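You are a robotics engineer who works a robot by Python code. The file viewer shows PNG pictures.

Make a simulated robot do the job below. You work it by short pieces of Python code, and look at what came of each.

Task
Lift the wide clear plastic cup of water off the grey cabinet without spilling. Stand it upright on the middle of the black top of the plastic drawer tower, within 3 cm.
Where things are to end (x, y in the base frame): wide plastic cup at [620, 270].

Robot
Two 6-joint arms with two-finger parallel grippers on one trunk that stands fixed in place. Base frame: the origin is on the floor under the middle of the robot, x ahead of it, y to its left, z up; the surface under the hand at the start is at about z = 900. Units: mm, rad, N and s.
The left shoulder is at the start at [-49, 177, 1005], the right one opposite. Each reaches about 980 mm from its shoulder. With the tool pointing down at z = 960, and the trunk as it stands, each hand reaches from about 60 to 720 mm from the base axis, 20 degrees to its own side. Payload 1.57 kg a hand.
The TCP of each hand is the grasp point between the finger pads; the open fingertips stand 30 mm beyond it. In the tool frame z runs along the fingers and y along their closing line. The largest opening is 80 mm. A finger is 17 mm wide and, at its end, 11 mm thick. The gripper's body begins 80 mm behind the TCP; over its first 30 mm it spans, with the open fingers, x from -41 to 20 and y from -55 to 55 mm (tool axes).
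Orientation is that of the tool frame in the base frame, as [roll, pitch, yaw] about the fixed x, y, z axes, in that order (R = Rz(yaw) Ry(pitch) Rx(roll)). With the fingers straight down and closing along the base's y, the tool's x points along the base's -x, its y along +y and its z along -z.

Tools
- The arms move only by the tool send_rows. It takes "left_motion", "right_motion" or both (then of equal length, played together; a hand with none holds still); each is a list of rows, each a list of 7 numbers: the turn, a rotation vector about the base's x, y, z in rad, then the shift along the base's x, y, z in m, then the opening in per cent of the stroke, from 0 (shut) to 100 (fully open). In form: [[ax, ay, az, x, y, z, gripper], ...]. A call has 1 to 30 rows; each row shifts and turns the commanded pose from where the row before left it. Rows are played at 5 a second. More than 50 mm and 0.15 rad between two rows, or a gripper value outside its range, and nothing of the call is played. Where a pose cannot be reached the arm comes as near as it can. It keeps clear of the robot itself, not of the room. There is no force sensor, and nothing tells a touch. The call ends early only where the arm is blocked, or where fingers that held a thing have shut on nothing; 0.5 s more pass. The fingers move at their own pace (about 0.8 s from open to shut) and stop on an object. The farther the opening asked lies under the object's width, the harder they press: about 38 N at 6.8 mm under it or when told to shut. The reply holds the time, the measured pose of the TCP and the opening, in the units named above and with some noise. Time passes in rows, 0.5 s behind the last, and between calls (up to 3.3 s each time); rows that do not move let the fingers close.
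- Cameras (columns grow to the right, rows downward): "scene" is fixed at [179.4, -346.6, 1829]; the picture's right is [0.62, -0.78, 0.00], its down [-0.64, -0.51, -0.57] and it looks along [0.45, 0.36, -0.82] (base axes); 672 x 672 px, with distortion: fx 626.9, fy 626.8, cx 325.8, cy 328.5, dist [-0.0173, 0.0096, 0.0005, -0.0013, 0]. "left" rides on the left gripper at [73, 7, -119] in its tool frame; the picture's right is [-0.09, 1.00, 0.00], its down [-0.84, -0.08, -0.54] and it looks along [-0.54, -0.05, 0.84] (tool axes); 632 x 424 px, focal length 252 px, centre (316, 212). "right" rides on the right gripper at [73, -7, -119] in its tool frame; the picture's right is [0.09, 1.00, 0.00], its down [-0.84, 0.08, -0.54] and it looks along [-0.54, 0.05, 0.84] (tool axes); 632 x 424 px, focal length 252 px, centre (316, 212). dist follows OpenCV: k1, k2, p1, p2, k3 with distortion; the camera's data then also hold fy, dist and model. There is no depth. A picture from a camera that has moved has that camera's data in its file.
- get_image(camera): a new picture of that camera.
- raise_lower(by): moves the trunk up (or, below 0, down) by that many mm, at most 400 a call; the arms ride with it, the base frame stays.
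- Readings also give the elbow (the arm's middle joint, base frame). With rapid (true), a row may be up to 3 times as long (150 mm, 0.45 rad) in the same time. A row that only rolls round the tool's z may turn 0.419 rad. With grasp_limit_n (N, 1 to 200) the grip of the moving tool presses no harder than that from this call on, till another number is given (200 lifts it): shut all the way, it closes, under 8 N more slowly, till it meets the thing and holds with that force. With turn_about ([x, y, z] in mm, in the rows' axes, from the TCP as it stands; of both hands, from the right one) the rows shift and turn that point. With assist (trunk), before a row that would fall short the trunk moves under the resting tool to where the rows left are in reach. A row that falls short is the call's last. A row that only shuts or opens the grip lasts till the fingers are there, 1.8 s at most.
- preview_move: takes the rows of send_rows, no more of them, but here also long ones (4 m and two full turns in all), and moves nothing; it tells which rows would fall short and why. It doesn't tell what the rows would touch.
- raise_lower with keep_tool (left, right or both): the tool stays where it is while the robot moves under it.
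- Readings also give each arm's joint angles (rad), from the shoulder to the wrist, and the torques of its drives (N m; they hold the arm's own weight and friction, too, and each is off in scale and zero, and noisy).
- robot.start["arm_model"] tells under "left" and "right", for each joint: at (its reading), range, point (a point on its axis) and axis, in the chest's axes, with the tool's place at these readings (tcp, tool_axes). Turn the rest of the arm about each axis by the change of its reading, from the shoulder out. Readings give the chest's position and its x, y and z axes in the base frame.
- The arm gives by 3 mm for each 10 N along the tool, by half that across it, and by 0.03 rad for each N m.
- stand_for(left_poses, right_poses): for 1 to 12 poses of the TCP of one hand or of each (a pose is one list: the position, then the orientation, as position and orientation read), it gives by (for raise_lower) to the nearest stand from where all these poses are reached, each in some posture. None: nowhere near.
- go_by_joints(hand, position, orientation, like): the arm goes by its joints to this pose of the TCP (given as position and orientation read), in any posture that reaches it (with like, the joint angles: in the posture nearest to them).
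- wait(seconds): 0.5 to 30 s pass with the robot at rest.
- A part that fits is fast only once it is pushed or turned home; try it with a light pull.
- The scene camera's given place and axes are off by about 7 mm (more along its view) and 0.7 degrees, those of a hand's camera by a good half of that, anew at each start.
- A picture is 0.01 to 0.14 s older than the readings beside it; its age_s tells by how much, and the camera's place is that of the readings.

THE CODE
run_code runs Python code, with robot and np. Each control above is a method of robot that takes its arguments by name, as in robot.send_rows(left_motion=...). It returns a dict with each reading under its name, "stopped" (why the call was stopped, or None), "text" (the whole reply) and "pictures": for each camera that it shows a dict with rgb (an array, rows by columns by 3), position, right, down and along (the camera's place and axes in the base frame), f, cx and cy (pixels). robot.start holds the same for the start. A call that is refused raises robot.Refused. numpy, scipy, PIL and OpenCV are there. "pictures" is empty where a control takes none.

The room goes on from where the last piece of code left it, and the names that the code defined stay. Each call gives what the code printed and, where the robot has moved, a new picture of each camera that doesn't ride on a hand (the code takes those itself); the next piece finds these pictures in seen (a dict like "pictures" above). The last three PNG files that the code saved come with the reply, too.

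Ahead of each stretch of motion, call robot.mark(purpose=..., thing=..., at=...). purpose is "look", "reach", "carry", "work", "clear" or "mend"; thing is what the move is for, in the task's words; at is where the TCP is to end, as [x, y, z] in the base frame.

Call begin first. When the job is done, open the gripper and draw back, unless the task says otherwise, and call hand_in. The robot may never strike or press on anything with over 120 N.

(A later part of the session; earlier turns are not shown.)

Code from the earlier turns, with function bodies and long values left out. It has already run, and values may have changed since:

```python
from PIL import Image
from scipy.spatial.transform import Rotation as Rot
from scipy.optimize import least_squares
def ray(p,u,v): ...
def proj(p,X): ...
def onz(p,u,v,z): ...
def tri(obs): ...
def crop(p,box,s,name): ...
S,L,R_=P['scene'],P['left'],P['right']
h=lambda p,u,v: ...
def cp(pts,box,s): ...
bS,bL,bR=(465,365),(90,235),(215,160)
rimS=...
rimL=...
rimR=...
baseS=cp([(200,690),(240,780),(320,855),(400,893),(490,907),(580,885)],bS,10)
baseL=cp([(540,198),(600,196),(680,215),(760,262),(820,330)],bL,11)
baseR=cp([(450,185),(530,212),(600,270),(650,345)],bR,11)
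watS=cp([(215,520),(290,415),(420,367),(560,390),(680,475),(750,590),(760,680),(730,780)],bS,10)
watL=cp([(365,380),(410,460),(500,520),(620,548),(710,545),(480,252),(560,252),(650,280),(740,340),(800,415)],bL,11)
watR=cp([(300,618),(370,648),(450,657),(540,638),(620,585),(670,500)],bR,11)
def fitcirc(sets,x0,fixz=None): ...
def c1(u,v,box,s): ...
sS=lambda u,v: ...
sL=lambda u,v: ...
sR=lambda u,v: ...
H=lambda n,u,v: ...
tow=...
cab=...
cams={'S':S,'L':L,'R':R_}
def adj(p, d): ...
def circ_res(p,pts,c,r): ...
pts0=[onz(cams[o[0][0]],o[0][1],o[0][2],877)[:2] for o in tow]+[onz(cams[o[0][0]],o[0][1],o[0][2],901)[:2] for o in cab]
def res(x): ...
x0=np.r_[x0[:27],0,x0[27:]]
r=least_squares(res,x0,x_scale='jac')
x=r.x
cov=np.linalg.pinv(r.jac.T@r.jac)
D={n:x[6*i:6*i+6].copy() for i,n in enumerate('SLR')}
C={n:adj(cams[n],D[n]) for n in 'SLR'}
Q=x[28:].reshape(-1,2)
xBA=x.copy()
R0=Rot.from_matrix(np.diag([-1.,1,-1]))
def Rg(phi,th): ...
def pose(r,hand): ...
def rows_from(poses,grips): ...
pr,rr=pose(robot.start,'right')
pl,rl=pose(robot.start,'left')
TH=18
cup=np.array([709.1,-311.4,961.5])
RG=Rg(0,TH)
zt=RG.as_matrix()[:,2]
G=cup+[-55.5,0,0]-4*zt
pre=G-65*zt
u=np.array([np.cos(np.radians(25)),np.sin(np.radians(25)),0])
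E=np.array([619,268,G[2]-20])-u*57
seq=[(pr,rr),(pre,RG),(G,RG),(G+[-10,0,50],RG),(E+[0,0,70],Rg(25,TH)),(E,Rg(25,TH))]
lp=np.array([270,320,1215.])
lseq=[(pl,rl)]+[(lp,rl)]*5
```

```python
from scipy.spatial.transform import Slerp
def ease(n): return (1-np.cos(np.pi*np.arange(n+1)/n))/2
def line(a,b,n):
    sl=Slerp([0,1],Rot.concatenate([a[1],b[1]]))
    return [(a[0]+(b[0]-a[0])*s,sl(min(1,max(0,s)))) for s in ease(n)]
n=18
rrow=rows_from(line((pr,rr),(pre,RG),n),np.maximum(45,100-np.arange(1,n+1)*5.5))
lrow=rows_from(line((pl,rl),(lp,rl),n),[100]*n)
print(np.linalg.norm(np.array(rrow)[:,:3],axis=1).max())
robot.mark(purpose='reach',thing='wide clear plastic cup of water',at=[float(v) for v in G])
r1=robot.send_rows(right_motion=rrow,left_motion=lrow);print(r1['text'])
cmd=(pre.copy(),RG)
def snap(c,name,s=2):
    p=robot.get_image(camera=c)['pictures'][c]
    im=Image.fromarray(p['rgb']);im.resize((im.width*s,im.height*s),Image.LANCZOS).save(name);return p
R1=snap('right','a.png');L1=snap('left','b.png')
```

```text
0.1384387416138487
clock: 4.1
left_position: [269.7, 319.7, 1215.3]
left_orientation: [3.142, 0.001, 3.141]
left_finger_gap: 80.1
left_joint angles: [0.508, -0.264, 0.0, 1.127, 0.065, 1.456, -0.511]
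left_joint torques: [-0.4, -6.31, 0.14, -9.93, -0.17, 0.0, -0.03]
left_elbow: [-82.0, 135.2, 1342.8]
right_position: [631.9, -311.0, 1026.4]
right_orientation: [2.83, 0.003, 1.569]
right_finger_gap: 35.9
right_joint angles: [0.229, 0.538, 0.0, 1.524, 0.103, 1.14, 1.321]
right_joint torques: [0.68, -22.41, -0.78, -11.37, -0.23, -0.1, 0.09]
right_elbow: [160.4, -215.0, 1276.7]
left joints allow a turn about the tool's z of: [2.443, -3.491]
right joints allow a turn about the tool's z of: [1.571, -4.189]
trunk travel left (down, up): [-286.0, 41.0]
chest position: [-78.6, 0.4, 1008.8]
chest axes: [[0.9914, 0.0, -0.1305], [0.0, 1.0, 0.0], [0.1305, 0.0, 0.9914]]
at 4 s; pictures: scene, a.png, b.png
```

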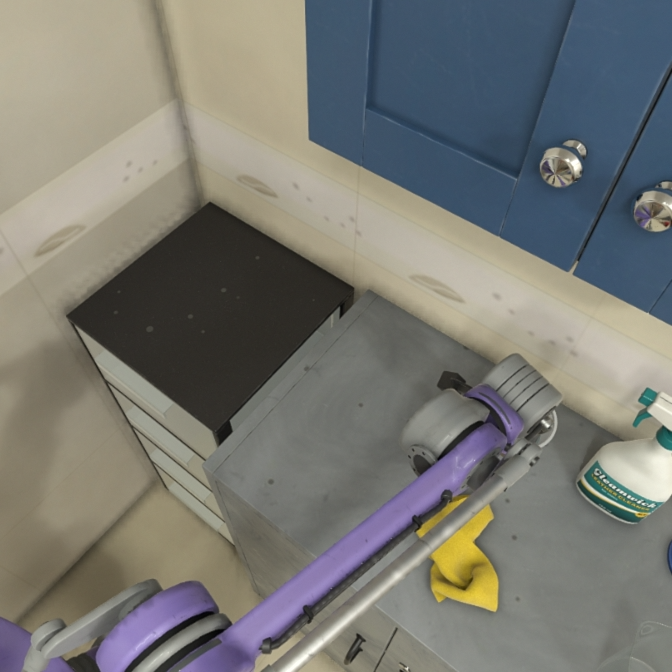

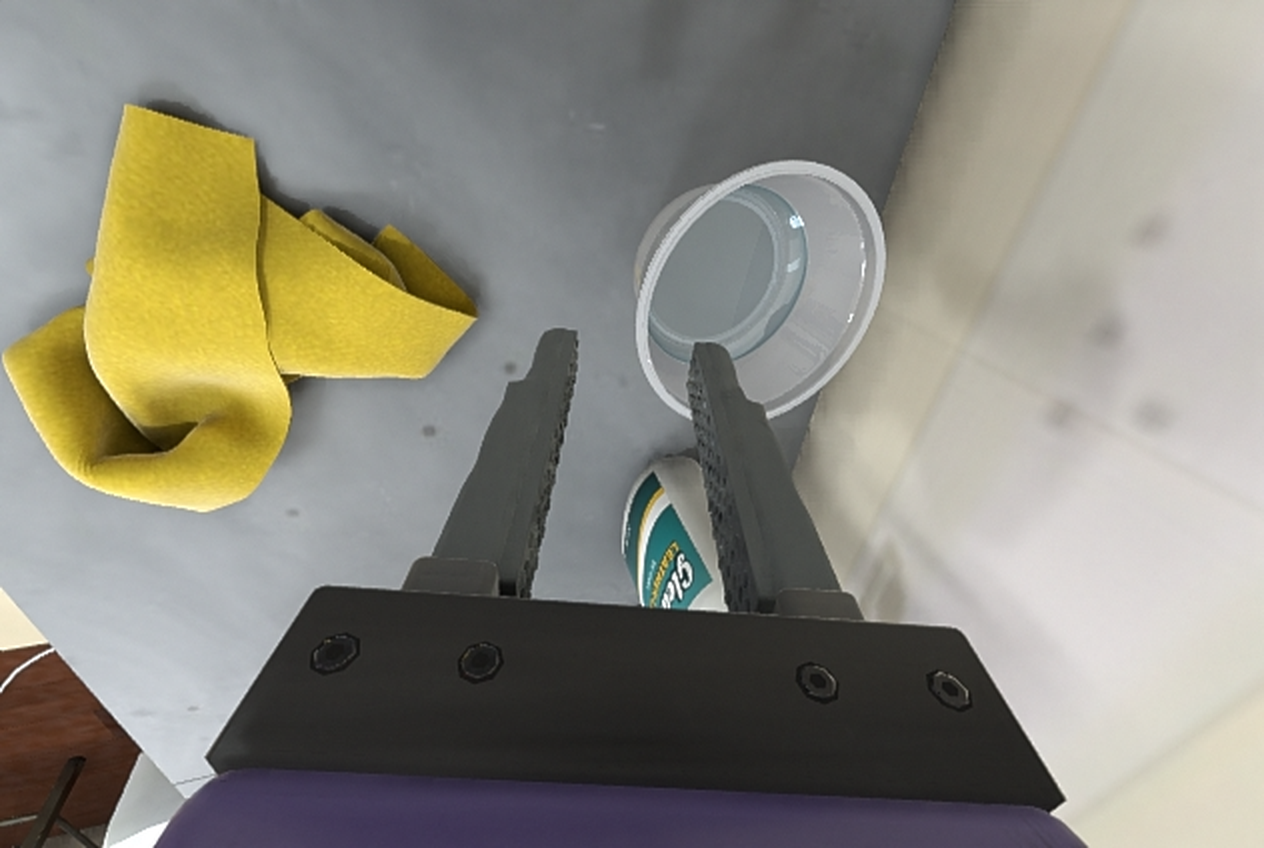

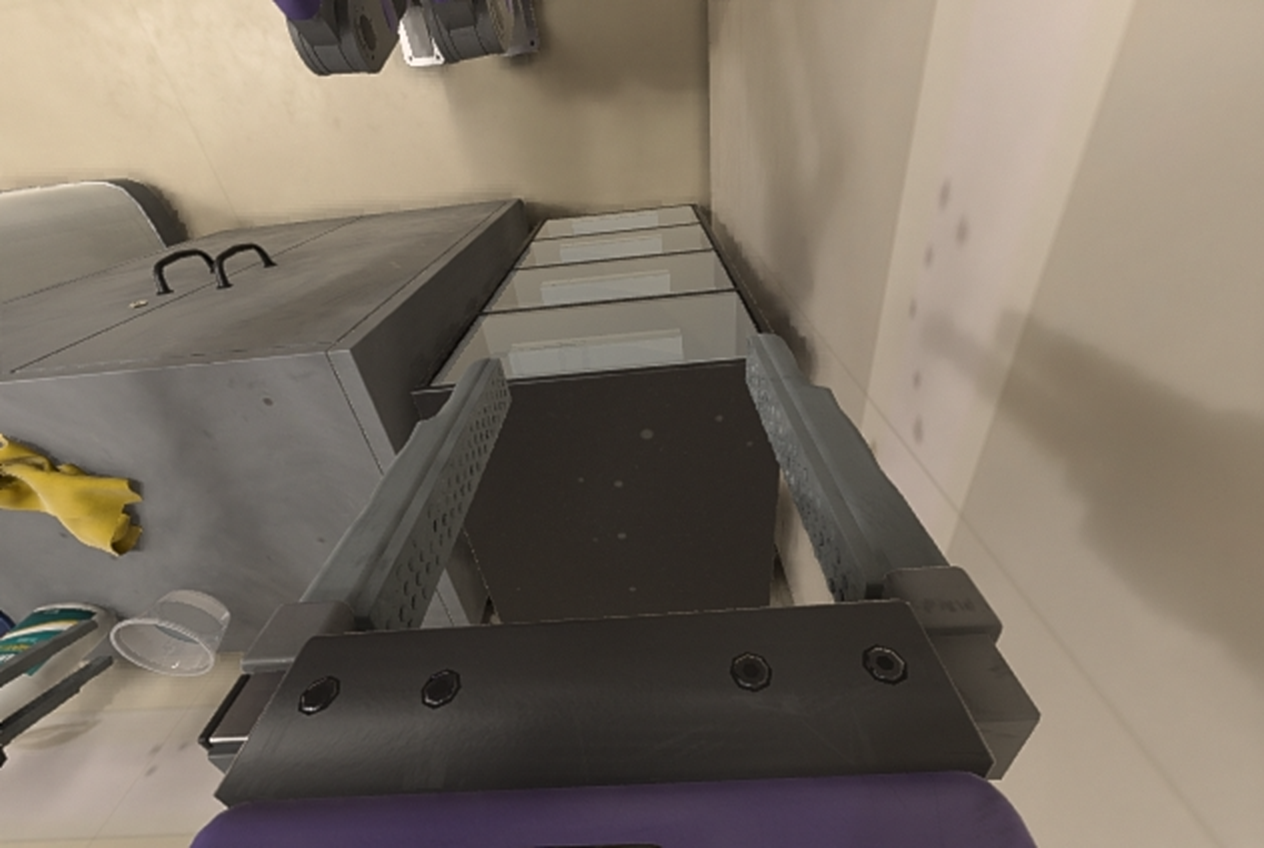

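```python
from PIL import ImageDraw
def circle(c,r,n=72,Rm=np.eye(3)):
    a=np.linspace(0,2*np.pi,n,endpoint=False);return np.array(c)+(np.c_[np.cos(a),np.sin(a),0*a]*r)@Rm.T
def overlay(p,box,s,name,sets):
    im=crop(p,box,s,name);d=ImageDraw.Draw(im)
    for X,col in sets:
        for u,v in proj(p,X):
            a,b=(u-box[0]+.5)*s-.5,(v-box[1]+.5)*s-.5;d.ellipse([a-1.5,b-1.5,a+1.5,b+1.5],fill=col)
    im.save(name)
A1=adj(R1,D['R']);p1,o1=pose(r1,'right')
tips=p1+o1.apply([[sx*8.5,sy*18,30] for sx in(-1,1) for sy in (-1,1)])
overlay(A1,(260,65,460,225),7,'a.png',[(circle(x[20:23],x[23]),'red'),(circle([*x[20:22],x[19]],x[24]),'lime'),(circle([*x[20:22],x[25]],x[26]),'blue'),(tips,'yellow')])
crop(L1,(0,260,140,360),9,'b.png');crop(L1,(120,160,420,320),5,'c.png')
```

```text
at 4 s; pictures: a.png, b.png, c.png
```

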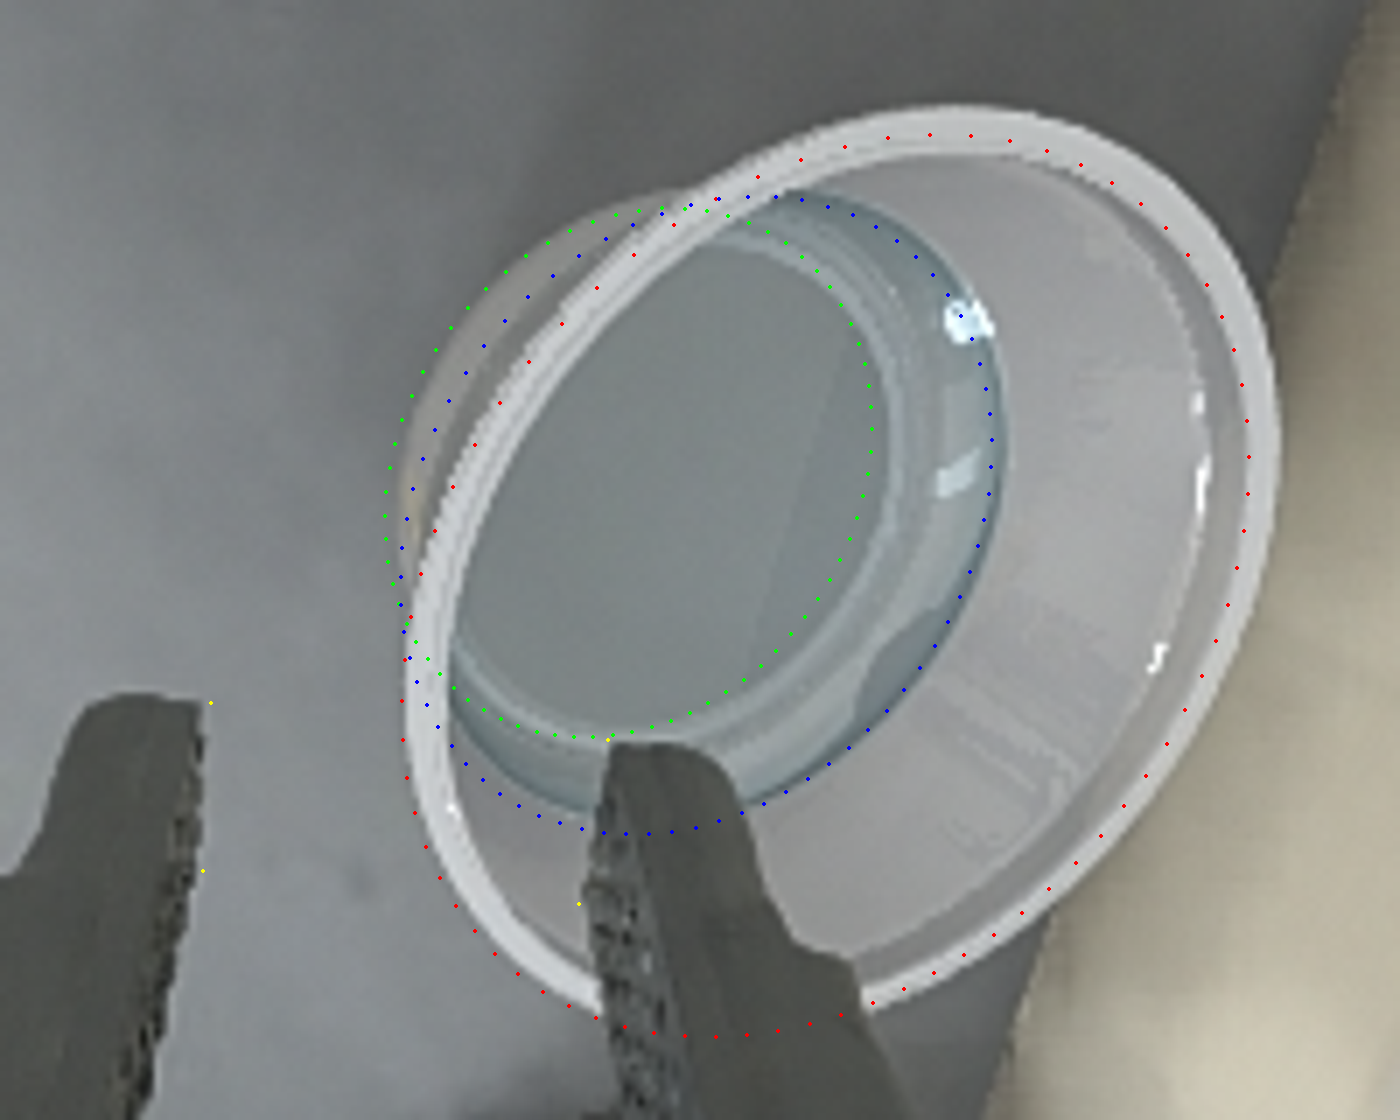

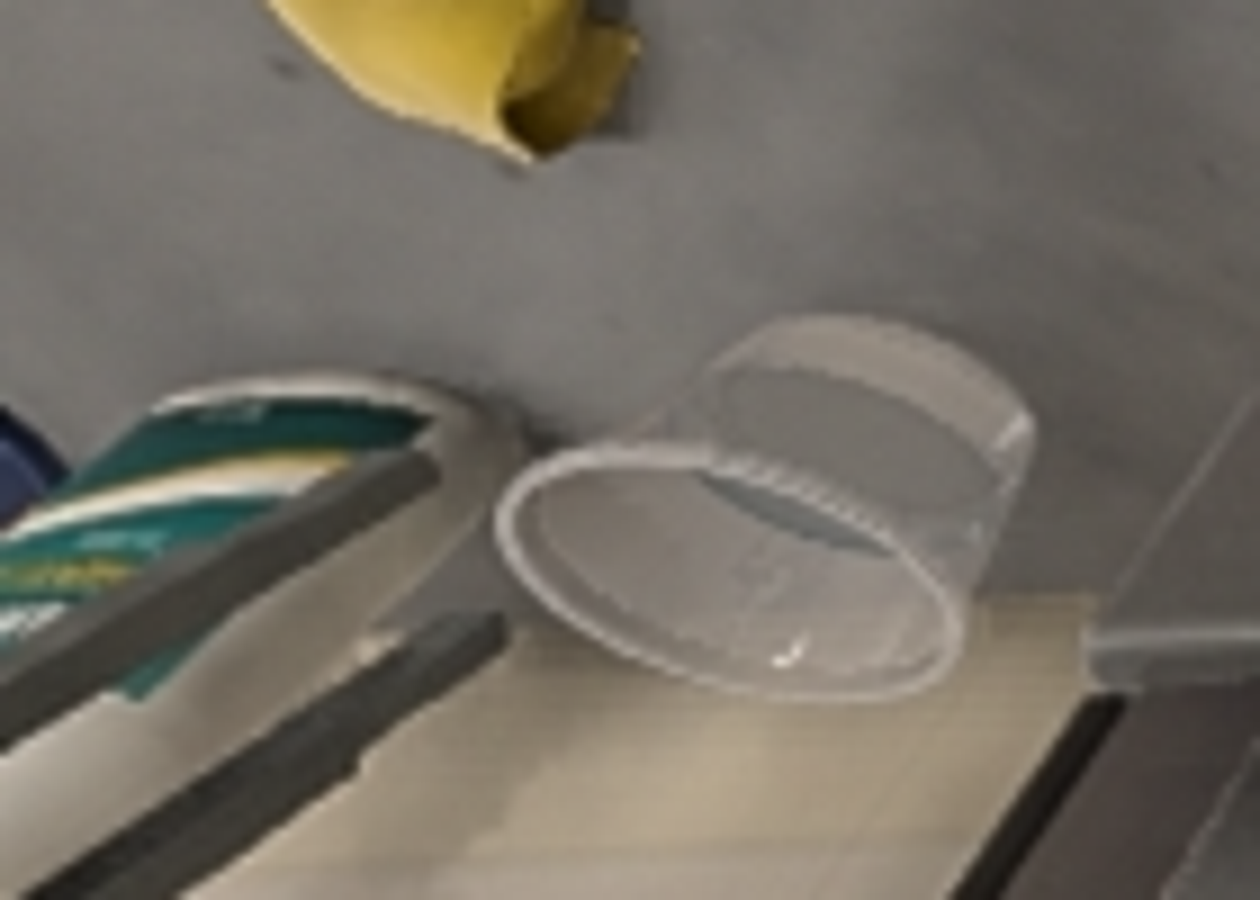

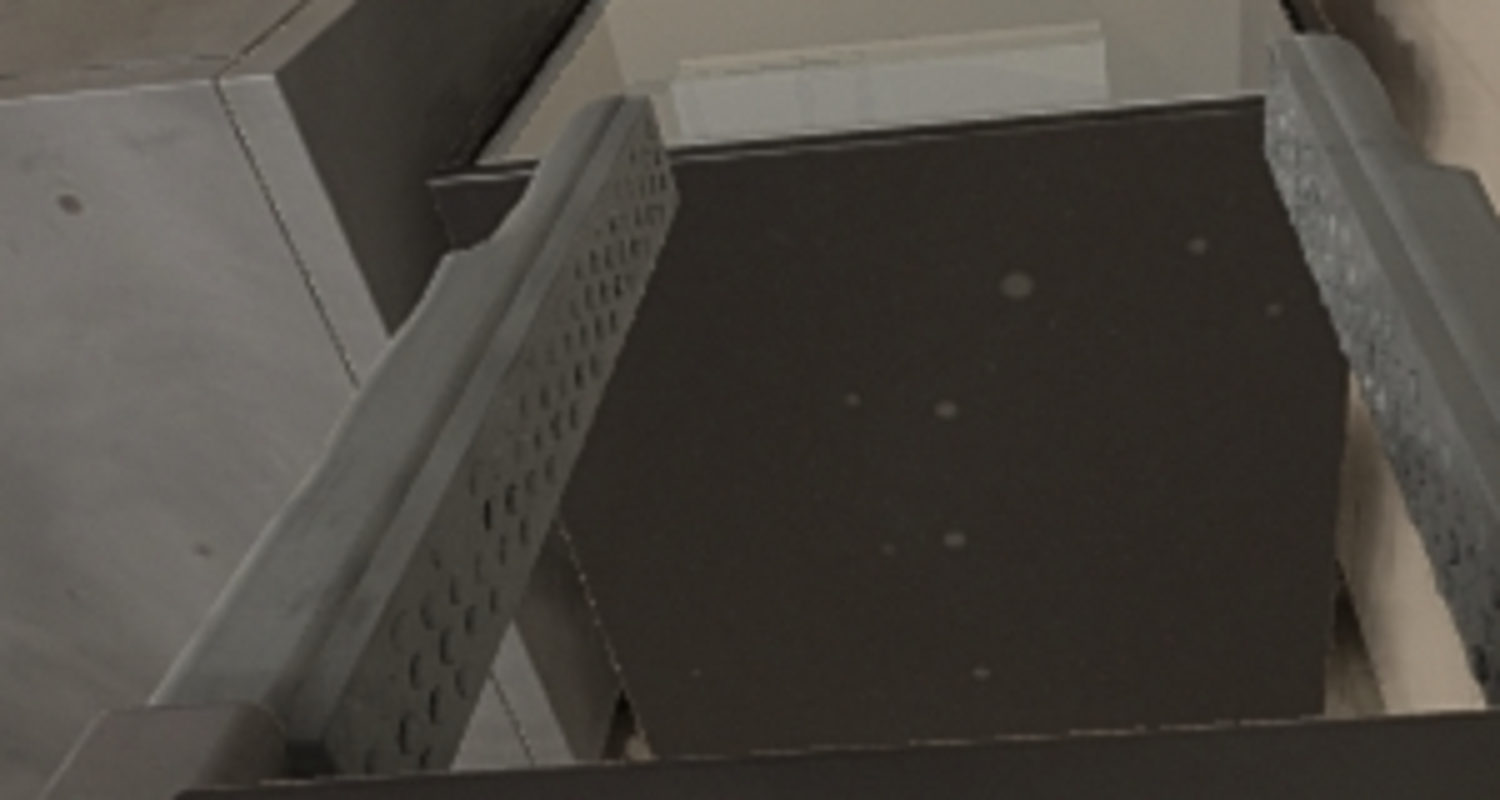

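```python
b1=(260,65)
rim1=cp([(427,700),(434,590),(466,490),(520,390),(590,300),(680,222),(790,160),(880,133),(960,128),(1060,145),(1150,195),(1220,275),(1256,370),(1263,470),(1246,590),(1200,710),(1130,815),(1040,903),(950,962),(880,995),(580,992),(510,940),(460,870),(435,790)],b1,7)
base1=cp([(398,500),(410,415),(450,325),(510,257),(580,212),(650,192)],b1,7)
wat1=cp([(800,188),(880,211),(950,268),(1003,380),(1007,470),(985,570),(935,665),(860,742),(780,792),(580,810),(510,772),(465,725)],b1,7)
b2=(0,260)
rimL1=cp([(505,520),(540,470),(630,453),(740,467),(850,515),(925,575),(955,635),(920,683),(820,698),(700,683),(590,630),(525,570)],b2,9)
baseL1=cp([(790,317),(860,316),(950,347),(1015,395)],b2,9)
sM=lambda u,v:('M',)+c1(u,v,(120,160),5)
tow2=[list(t) for t in tow];cab2=[list(t) for t in cab]
for i,uv in {0:(429,184),3:(1016,285),4:(946,409),5:(852,400),6:(954,540),7:(888,549),8:(981,673),9:(1198,246),10:(696,673)}.items():tow2[i].append(sM(*uv))
cab2[0].append(sM(274,74));cab2[3].append(sM(69,204))
cab2[1]+= [H('N',429,431),('M',)+c1(285,67,b2,9)];cab2[2].append(H('N',510,368));cab2[5].append(H('N',293,513))
cab2.append([sM(203,550),H('R',748,309),('S',360.5,405)])
cams2={'S':(S,0),'L':(L,1),'R':(R_,2),'M':(L1,1),'N':(R1,2)}
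circs=[('S',rimS,baseS,watS),('L',rimL,baseL,watL),('R',rimR,baseR,watR),('N',rim1,base1,wat1),('M',rimL1,baseL1,[])]
tipobs=[((8.5,-18,30),c1(203,703,b1,7)),((8.5,18,30),c1(612,743,b1,7))]
def res2(x):
    C={n:adj(p,x[6*i:6*i+6]) for n,(p,i) in cams2.items()}
    o=[x[0:3]/[4,4,7],x[3:6]/.008,x[6:9]/2.5,x[9:12]/.005,x[12:15]/2.5,x[15:18]/.005,x[27:28]]
    Q=x[28:].reshape(-1,2)
    for i,ob in enumerate(tow2+cab2):
        X=np.r_[Q[i],x[18] if i<len(tow2) else x[19]]
        for n,u,v in ob:o.append((proj(C[n],X)[0]-[u,v])/.5)
    for n,a,b,w in circs:
        o.append(circ_res(C[n],a,x[20:23],x[23])/.8)
        o.append(circ_res(C[n],b,np.r_[x[20:22],x[19]],x[24])/1)
        o.append(circ_res(C[n],w,np.r_[x[20:22],x[25]],x[26])/1)
    for t,uv in tipobs:o.append((proj(C['N'],p1+o1.apply(t))[0]-uv)/[1,2])
    return np.concatenate(o)
r=least_squares(res2,np.r_[xBA,600,-100],x_scale='jac');x=r.x
print(x[:18].reshape(3,6));print(x[18:27],np.std(r.fun))
cov=np.linalg.pinv(r.jac.T@r.jac);print(np.sqrt(np.diag(cov))[18:27])
D={n:x[6*i:6*i+6].copy() for i,n in enumerate('SLR')}
Q=x[28:].reshape(-1,2);print(Q[:3],(Q[0]+Q[2])/2)
A1=adj(R1,D['R'])
for uv in [(406,700),(448,700),(1281,460),(1245,460)]:
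    X=onz(A1,*c1(*uv,b1,7),x[22]);print(np.linalg.norm(X[:2]-x[20:22]))
xBA2=x.copy()
```

```text
[[ 1.836 -0.99   0.178 -0.006  0.004  0.002]
 [ 2.268 -3.515 -2.889 -0.    -0.003 -0.002]
 [-0.058 -0.297  2.955  0.     0.003 -0.013]]
[ 874.433  895.991  713.353 -311.633  957.83    56.456   39.985  920.53    44.294] 0.5297863845315944
[1.704 1.512 0.699 0.571 1.592 0.251 0.539 1.767 0.341]
[[425.588  75.259]
 [423.335 461.737]
 [809.361 463.685]] [617.474 269.472]
58.32603811846066
53.239277063508894
58.85748446814733
53.71325343490308
at 4 s; pictures: none, as the robot has not moved
```

```python
cup=np.array([713.2,-311.5,958.2])
G=cup+[-55.3,0,0]-4*zt
print(G)
rows=rows_from(line(cmd,(G,RG),8),[45,45,42,38,34,30,30,30])
r2=robot.send_rows(right_motion=rows);cmd=(G.copy(),RG)
print(r2['right_position'],r2['right_orientation'],r2['right_finger_gap'],r2['right_joint torques'],r2['stopped'])
R2=snap('right','b.png')
overlay(adj(R2,D['R']),(240,80,500,320),5,'a.png',[(circle(x[20:23],x[23]),'red'),(circle([*x[20:22],x[19]],x[24]),'lime'),(circle([*x[20:22],x[25]],x[26]),'blue')])
```

```text
[ 656.664 -311.5    962.004]
[655.4, -310.3, 961.0] [2.83, 0.003, 1.571] 23.6 [-0.29, -23.46, -0.57, -11.52, -0.32, -0.1, 0.25] None
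at 6 s; pictures: scene, b.png, a.png
```

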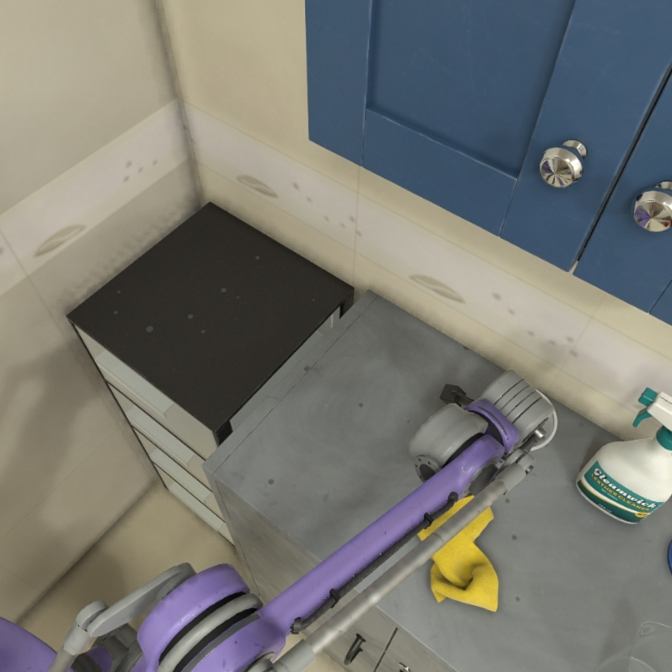

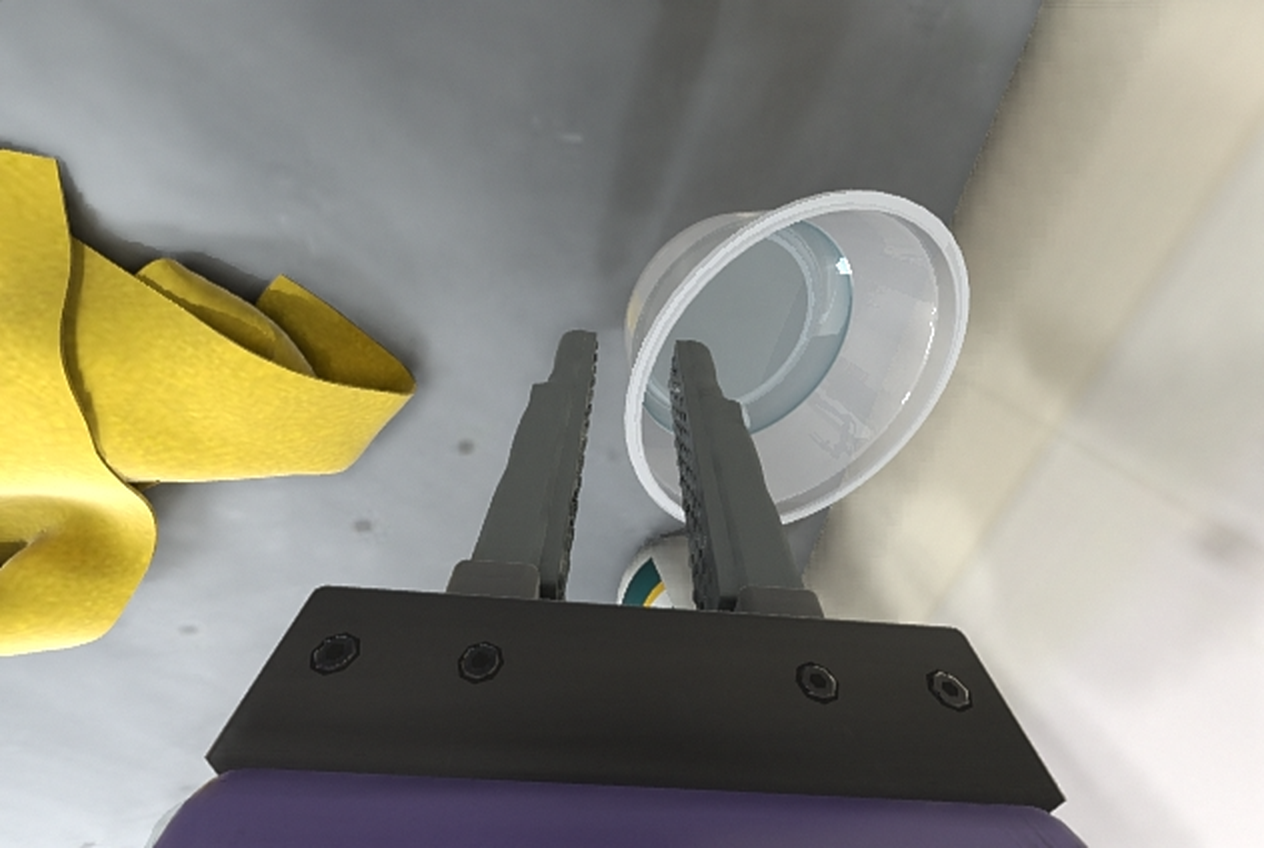

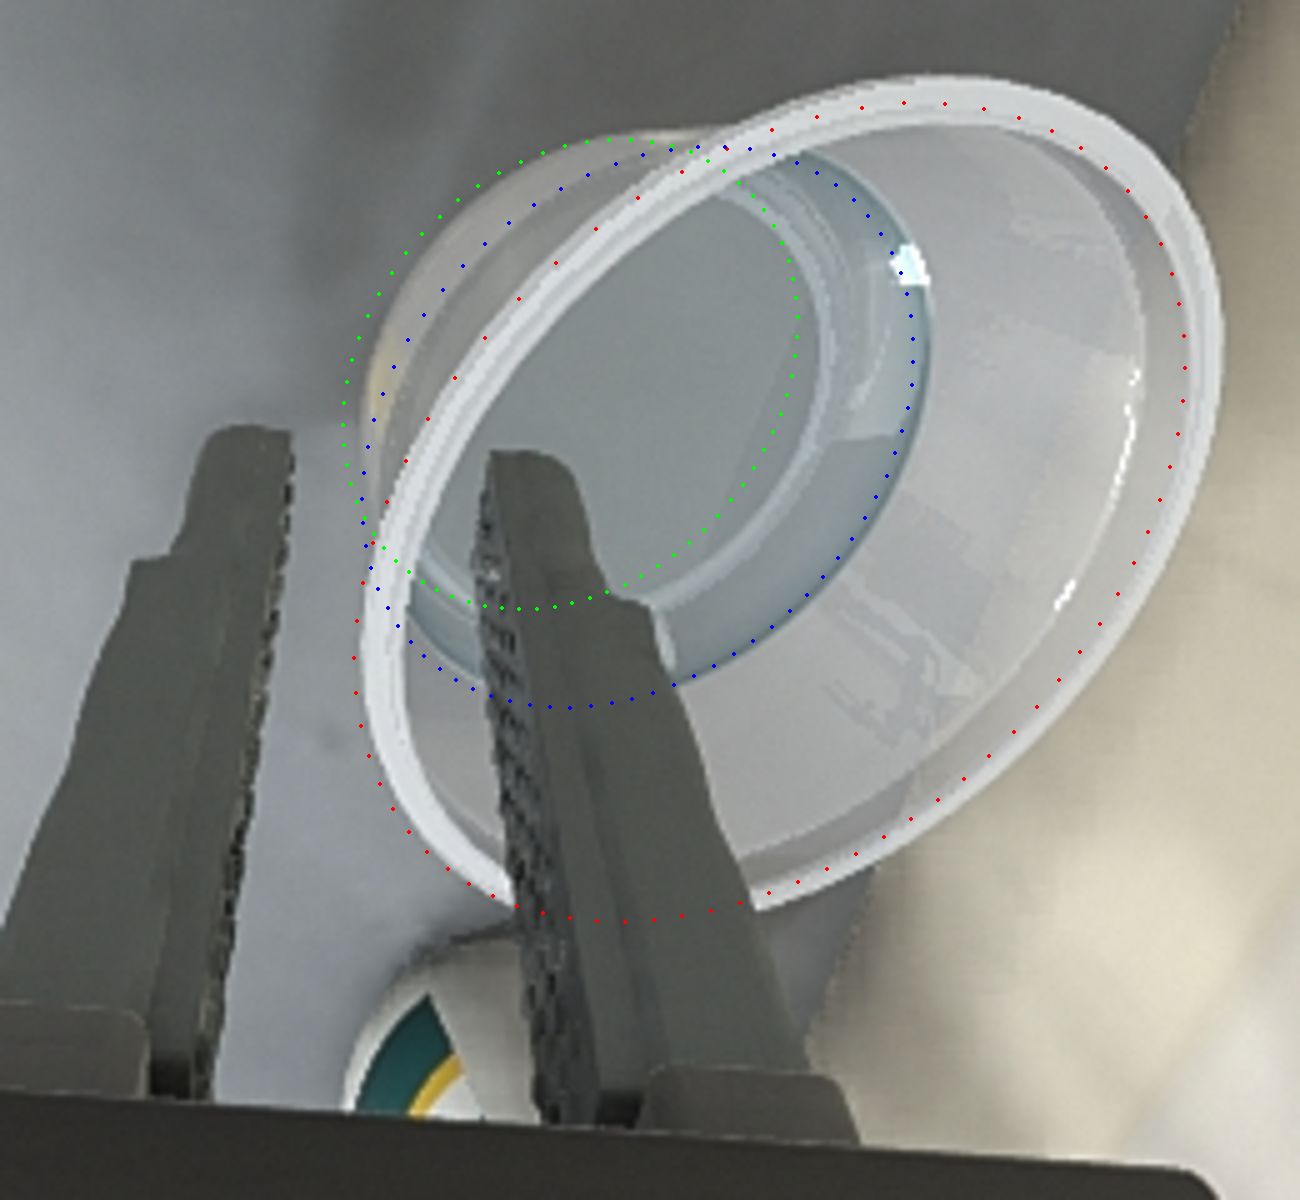

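```python
r3=robot.send_rows(right_motion=[[0,0,0,0,0,0,0]],grasp_limit_n=25)
print(r3['right_position'],r3['right_orientation'],r3['right_finger_gap'],r3['right_joint torques'],r3['stopped'])
R3=snap('right','b.png');L3=robot.get_image(camera='left')['pictures']['left']
sets=[(circle(x[20:23],x[23]),'red'),(circle([*x[20:22],x[19]],x[24]),'lime'),(circle([*x[20:22],x[25]],x[26]),'blue')]
overlay(adj(R3,D['R']),(240,80,500,320),5,'a.png',sets)
overlay(adj(L3,D['L']),(0,260,140,360),9,'b.png',sets[:2])
```

```text
[655.7, -310.2, 960.6] [2.831, 0.003, 1.571] 3.7 [0.21, -23.95, -0.53, -11.95, -0.23, -0.12, 0.19] None
at 7 s; pictures: scene, a.png, b.png
```

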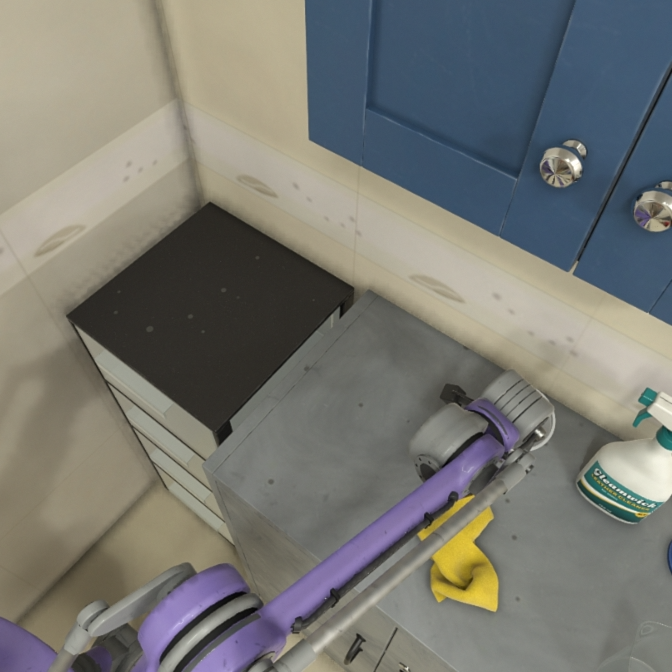

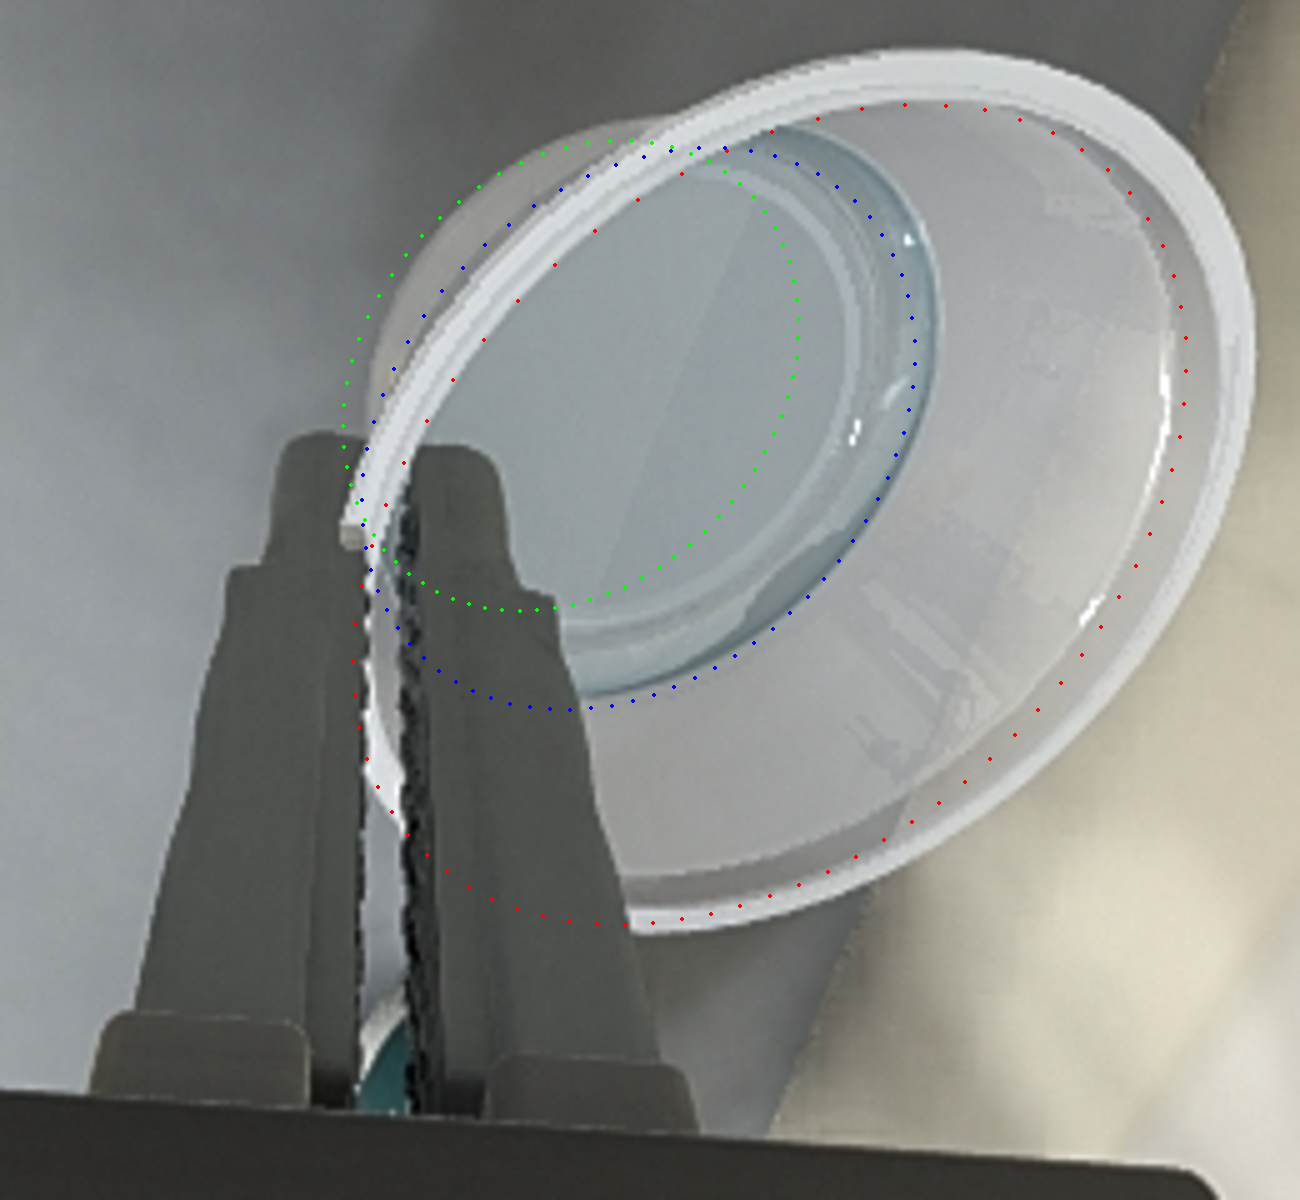

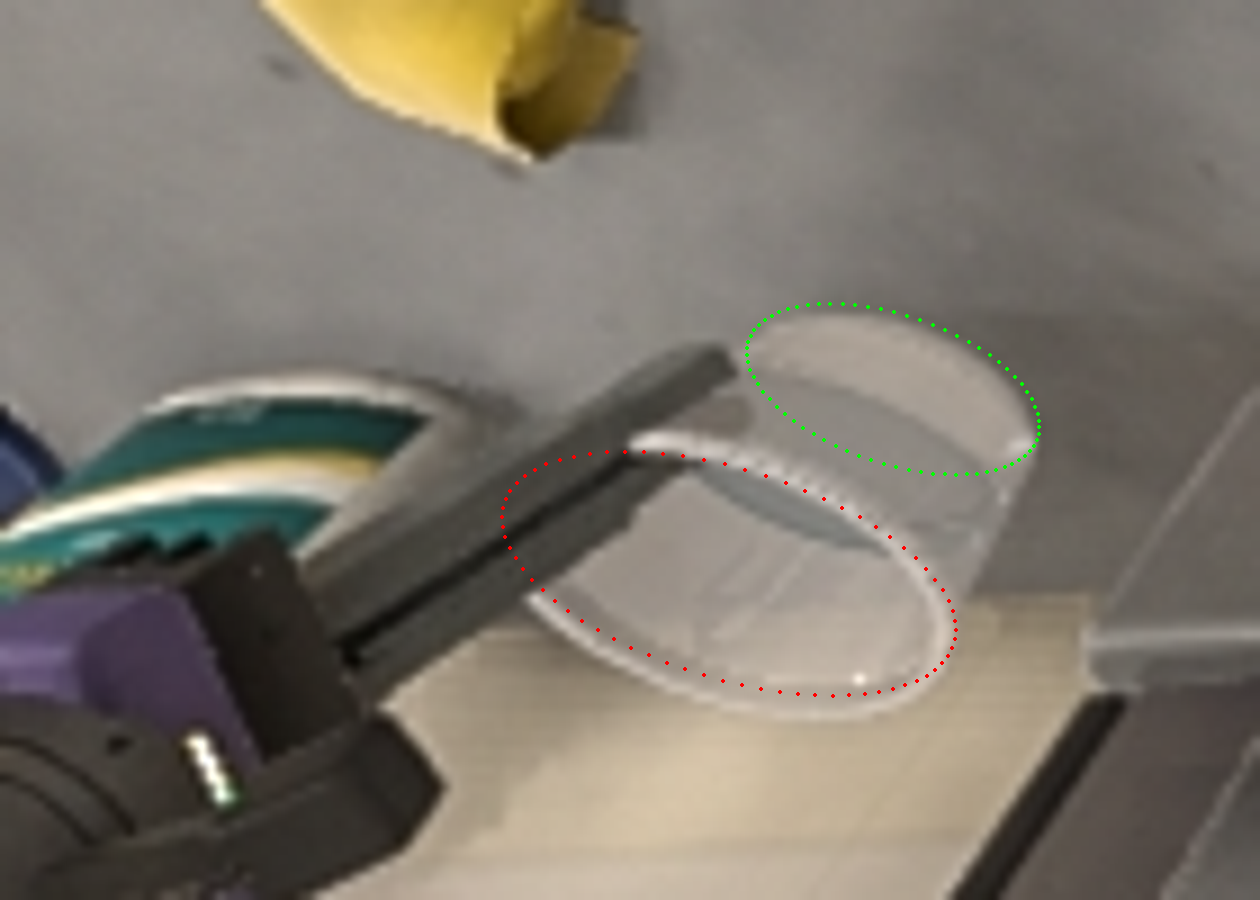

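```python
b3=(240,80)
rim2=cp([(384,660),(398,540),(445,425),(520,315),(610,230),(720,155),(830,113),(940,98),(1050,120),(1140,185),(1193,275),(1207,370),(1190,490),(1140,605),(1060,715),(960,805),(860,865),(770,897),(505,885),(440,835),(398,755)],b3,5)
base2=cp([(360,425),(378,330),(430,235),(510,167),(600,133)],b3,5)
rim3=cp([(372,505),(405,420),(480,305),(570,220),(680,145),(800,93),(930,73),(1060,100),(1165,175),(1223,275),(1238,370),(1220,495),(1165,620),(1085,728),(980,820),(860,882),(740,915),(645,921)],b3,5)
base3=cp([(368,400),(387,310),(440,220),(520,153),(620,118)],b3,5)
def cupfit(p,rim,base,c0):
    def f(y):
        Rm=Rot.from_rotvec([y[3],y[4],0]).as_matrix()
        q=dict(p);q['position']=Rm.T@(p['position']-y[:3])
        for k in('right','down','along'):q[k]=Rm.T@p[k]
        return np.r_[circ_res(q,rim,np.zeros(3),56.4),circ_res(q,base,np.array([0,0,-61.8]),39.8)]
    r=least_squares(f,np.r_[c0,0,0],x_scale='jac');return r.x[:3],np.degrees(r.x[3:]),np.std(r.fun)
f2=cupfit(adj(R2,D['R']),rim2,base2,cup);f3=cupfit(adj(R3,D['R']),rim3,base3,cup);print(f2,f3,sep='\n')
```

```text
(array([ 715.765, -310.739,  958.645]), array([-0.325, -0.377]), np.float64(1.0270552648276259))
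(array([ 711.346, -308.338,  962.291]), array([ 0.257, -4.296]), np.float64(0.9700804502797588))
at 7 s; pictures: none, as the robot has not moved
```

```python
robot.mark(purpose='carry',thing='wide clear plastic cup of water',at=[567.,245.,941.])
up=(G+[-6,8,50],Rg(0,14))
r4=robot.send_rows(right_motion=rows_from(line(cmd,up,7),[0]*7));cmd=up
print(r4['right_position'],r4['right_orientation'],r4['right_finger_gap'],r4['right_joint torques'],r4['stopped'])
R4=snap('right','b.png');L4=robot.get_image(camera='left')['pictures']['left']
p3,o3=pose(r3,'right')
c_t=o3.inv().apply(f3[0]-p3);R_t=o3.inv()*Rot.from_rotvec(np.radians([*f3[1],0]))
def cupsets(r):
    p,o=pose(r,'right');c=p+o.apply(c_t);M=(o*R_t).as_matrix()
    return [(circle(c,56.4,Rm=M),'red'),(circle(c-61.8*M[:,2],39.8,Rm=M),'lime')]
overlay(adj(R4,D['R']),(240,80,500,320),5,'a.png',cupsets(r4))
overlay(adj(L4,D['L']),(0,270,140,370),9,'b.png',cupsets(r4))
```

```text
[649.8, -301.9, 1011.0] [2.897, 0.0, 1.572] 4.2 [0.83, -24.21, -0.32, -11.81, -0.23, -0.21, 0.15] None
at 9 s; pictures: scene, a.png, b.png
```

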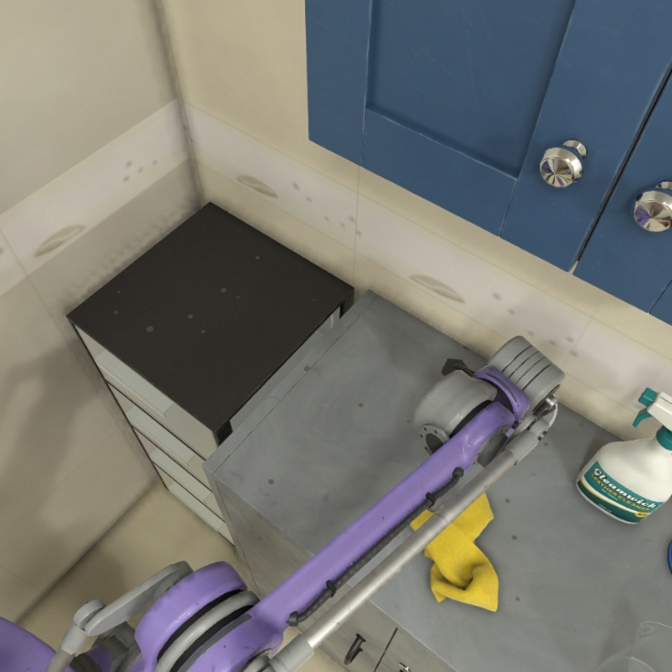

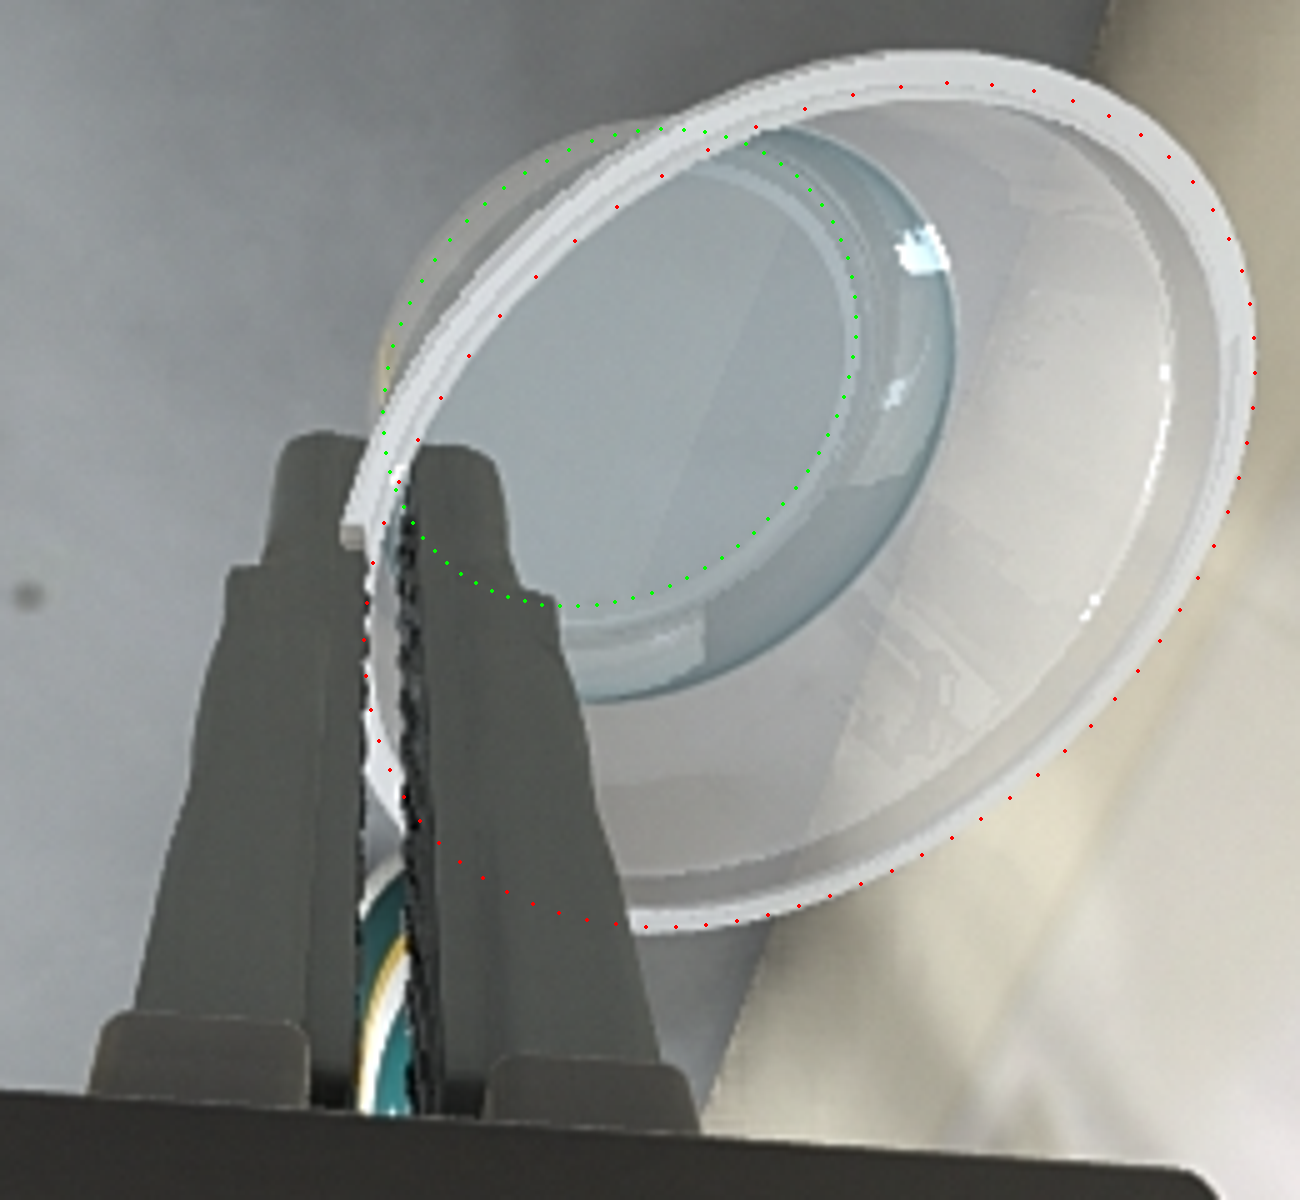

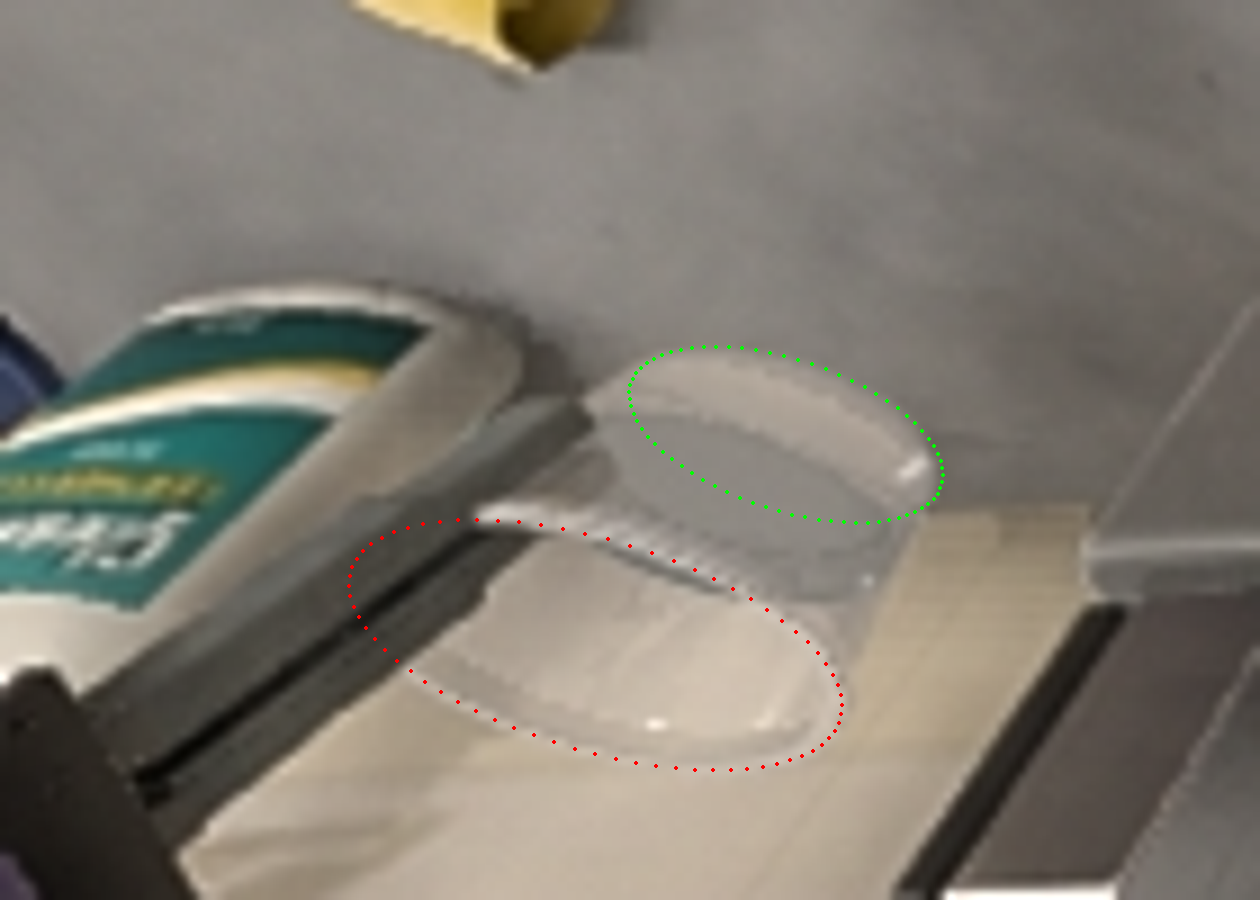

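```python
RE=Rg(25,14)
E=np.array([619,269.5,x[18]+61.8+0.6])-RE.apply(c_t);print(E,c_t,(RE*R_t).apply([0,0,1]))
Ha=E+[0,0,22]
n=24;ps=line(cmd,(Ha,RE),n)
t=np.arange(n+1)/n;w=np.clip((t-.55)/.45,0,1);w=(1-np.cos(np.pi*w))/2
ps=[(np.r_[p[:2],cmd[0][2]+(Ha[2]-cmd[0][2])*wi],o) for (p,o),wi in zip(ps,w)]
rows=rows_from(ps,[0]*n)
pv=robot.preview_move(right_motion=rows)['text'];print(pv)
if 'every row is in reach' in pv:
    r5=robot.send_rows(right_motion=rows);cmd=(Ha,RE);print(r5['text'])
    R5=snap('right','a.png');L5=snap('left','b.png')
```

```text
[569.356 244.314 938.824] [ 1.845 53.503 15.391] [-0.005 -0.01   1.   ]
every row is in reach
clock: 14.1
left_position: [269.4, 320.4, 1213.8]
left_orientation: [3.142, 0.001, 3.141]
left_finger_gap: 80.1
left_joint angles: [0.506, -0.264, 0.0, 1.127, 0.065, 1.456, -0.511]
left_joint torques: [-0.65, -6.53, 0.33, -10.4, -0.07, -0.01, 0.04]
left_elbow: [-82.0, 135.2, 1342.8]
right_position: [568.3, 243.8, 961.0]
right_orientation: [2.894, 0.0, 2.007]
right_finger_gap: 4.2
right_joint angles: [-0.634, 0.84, 0.0, 1.532, -0.129, 1.222, 1.784]
right_joint torques: [-3.04, -26.47, -0.6, -11.56, -0.37, -0.13, 0.2]
right_elbow: [184.4, -25.2, 1207.7]
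right joints allow a turn about the tool's z of: [1.222, -4.712]
trunk travel left (down, up): [-286.0, 41.0]
chest position: [-78.5, 0.5, 1008.8]
chest axes: [[0.9914, 0.0, -0.1307], [0.0, 1.0, -0.0001], [0.1307, 0.0001, 0.9914]]
at 14 s; pictures: scene, a.png, b.png
```

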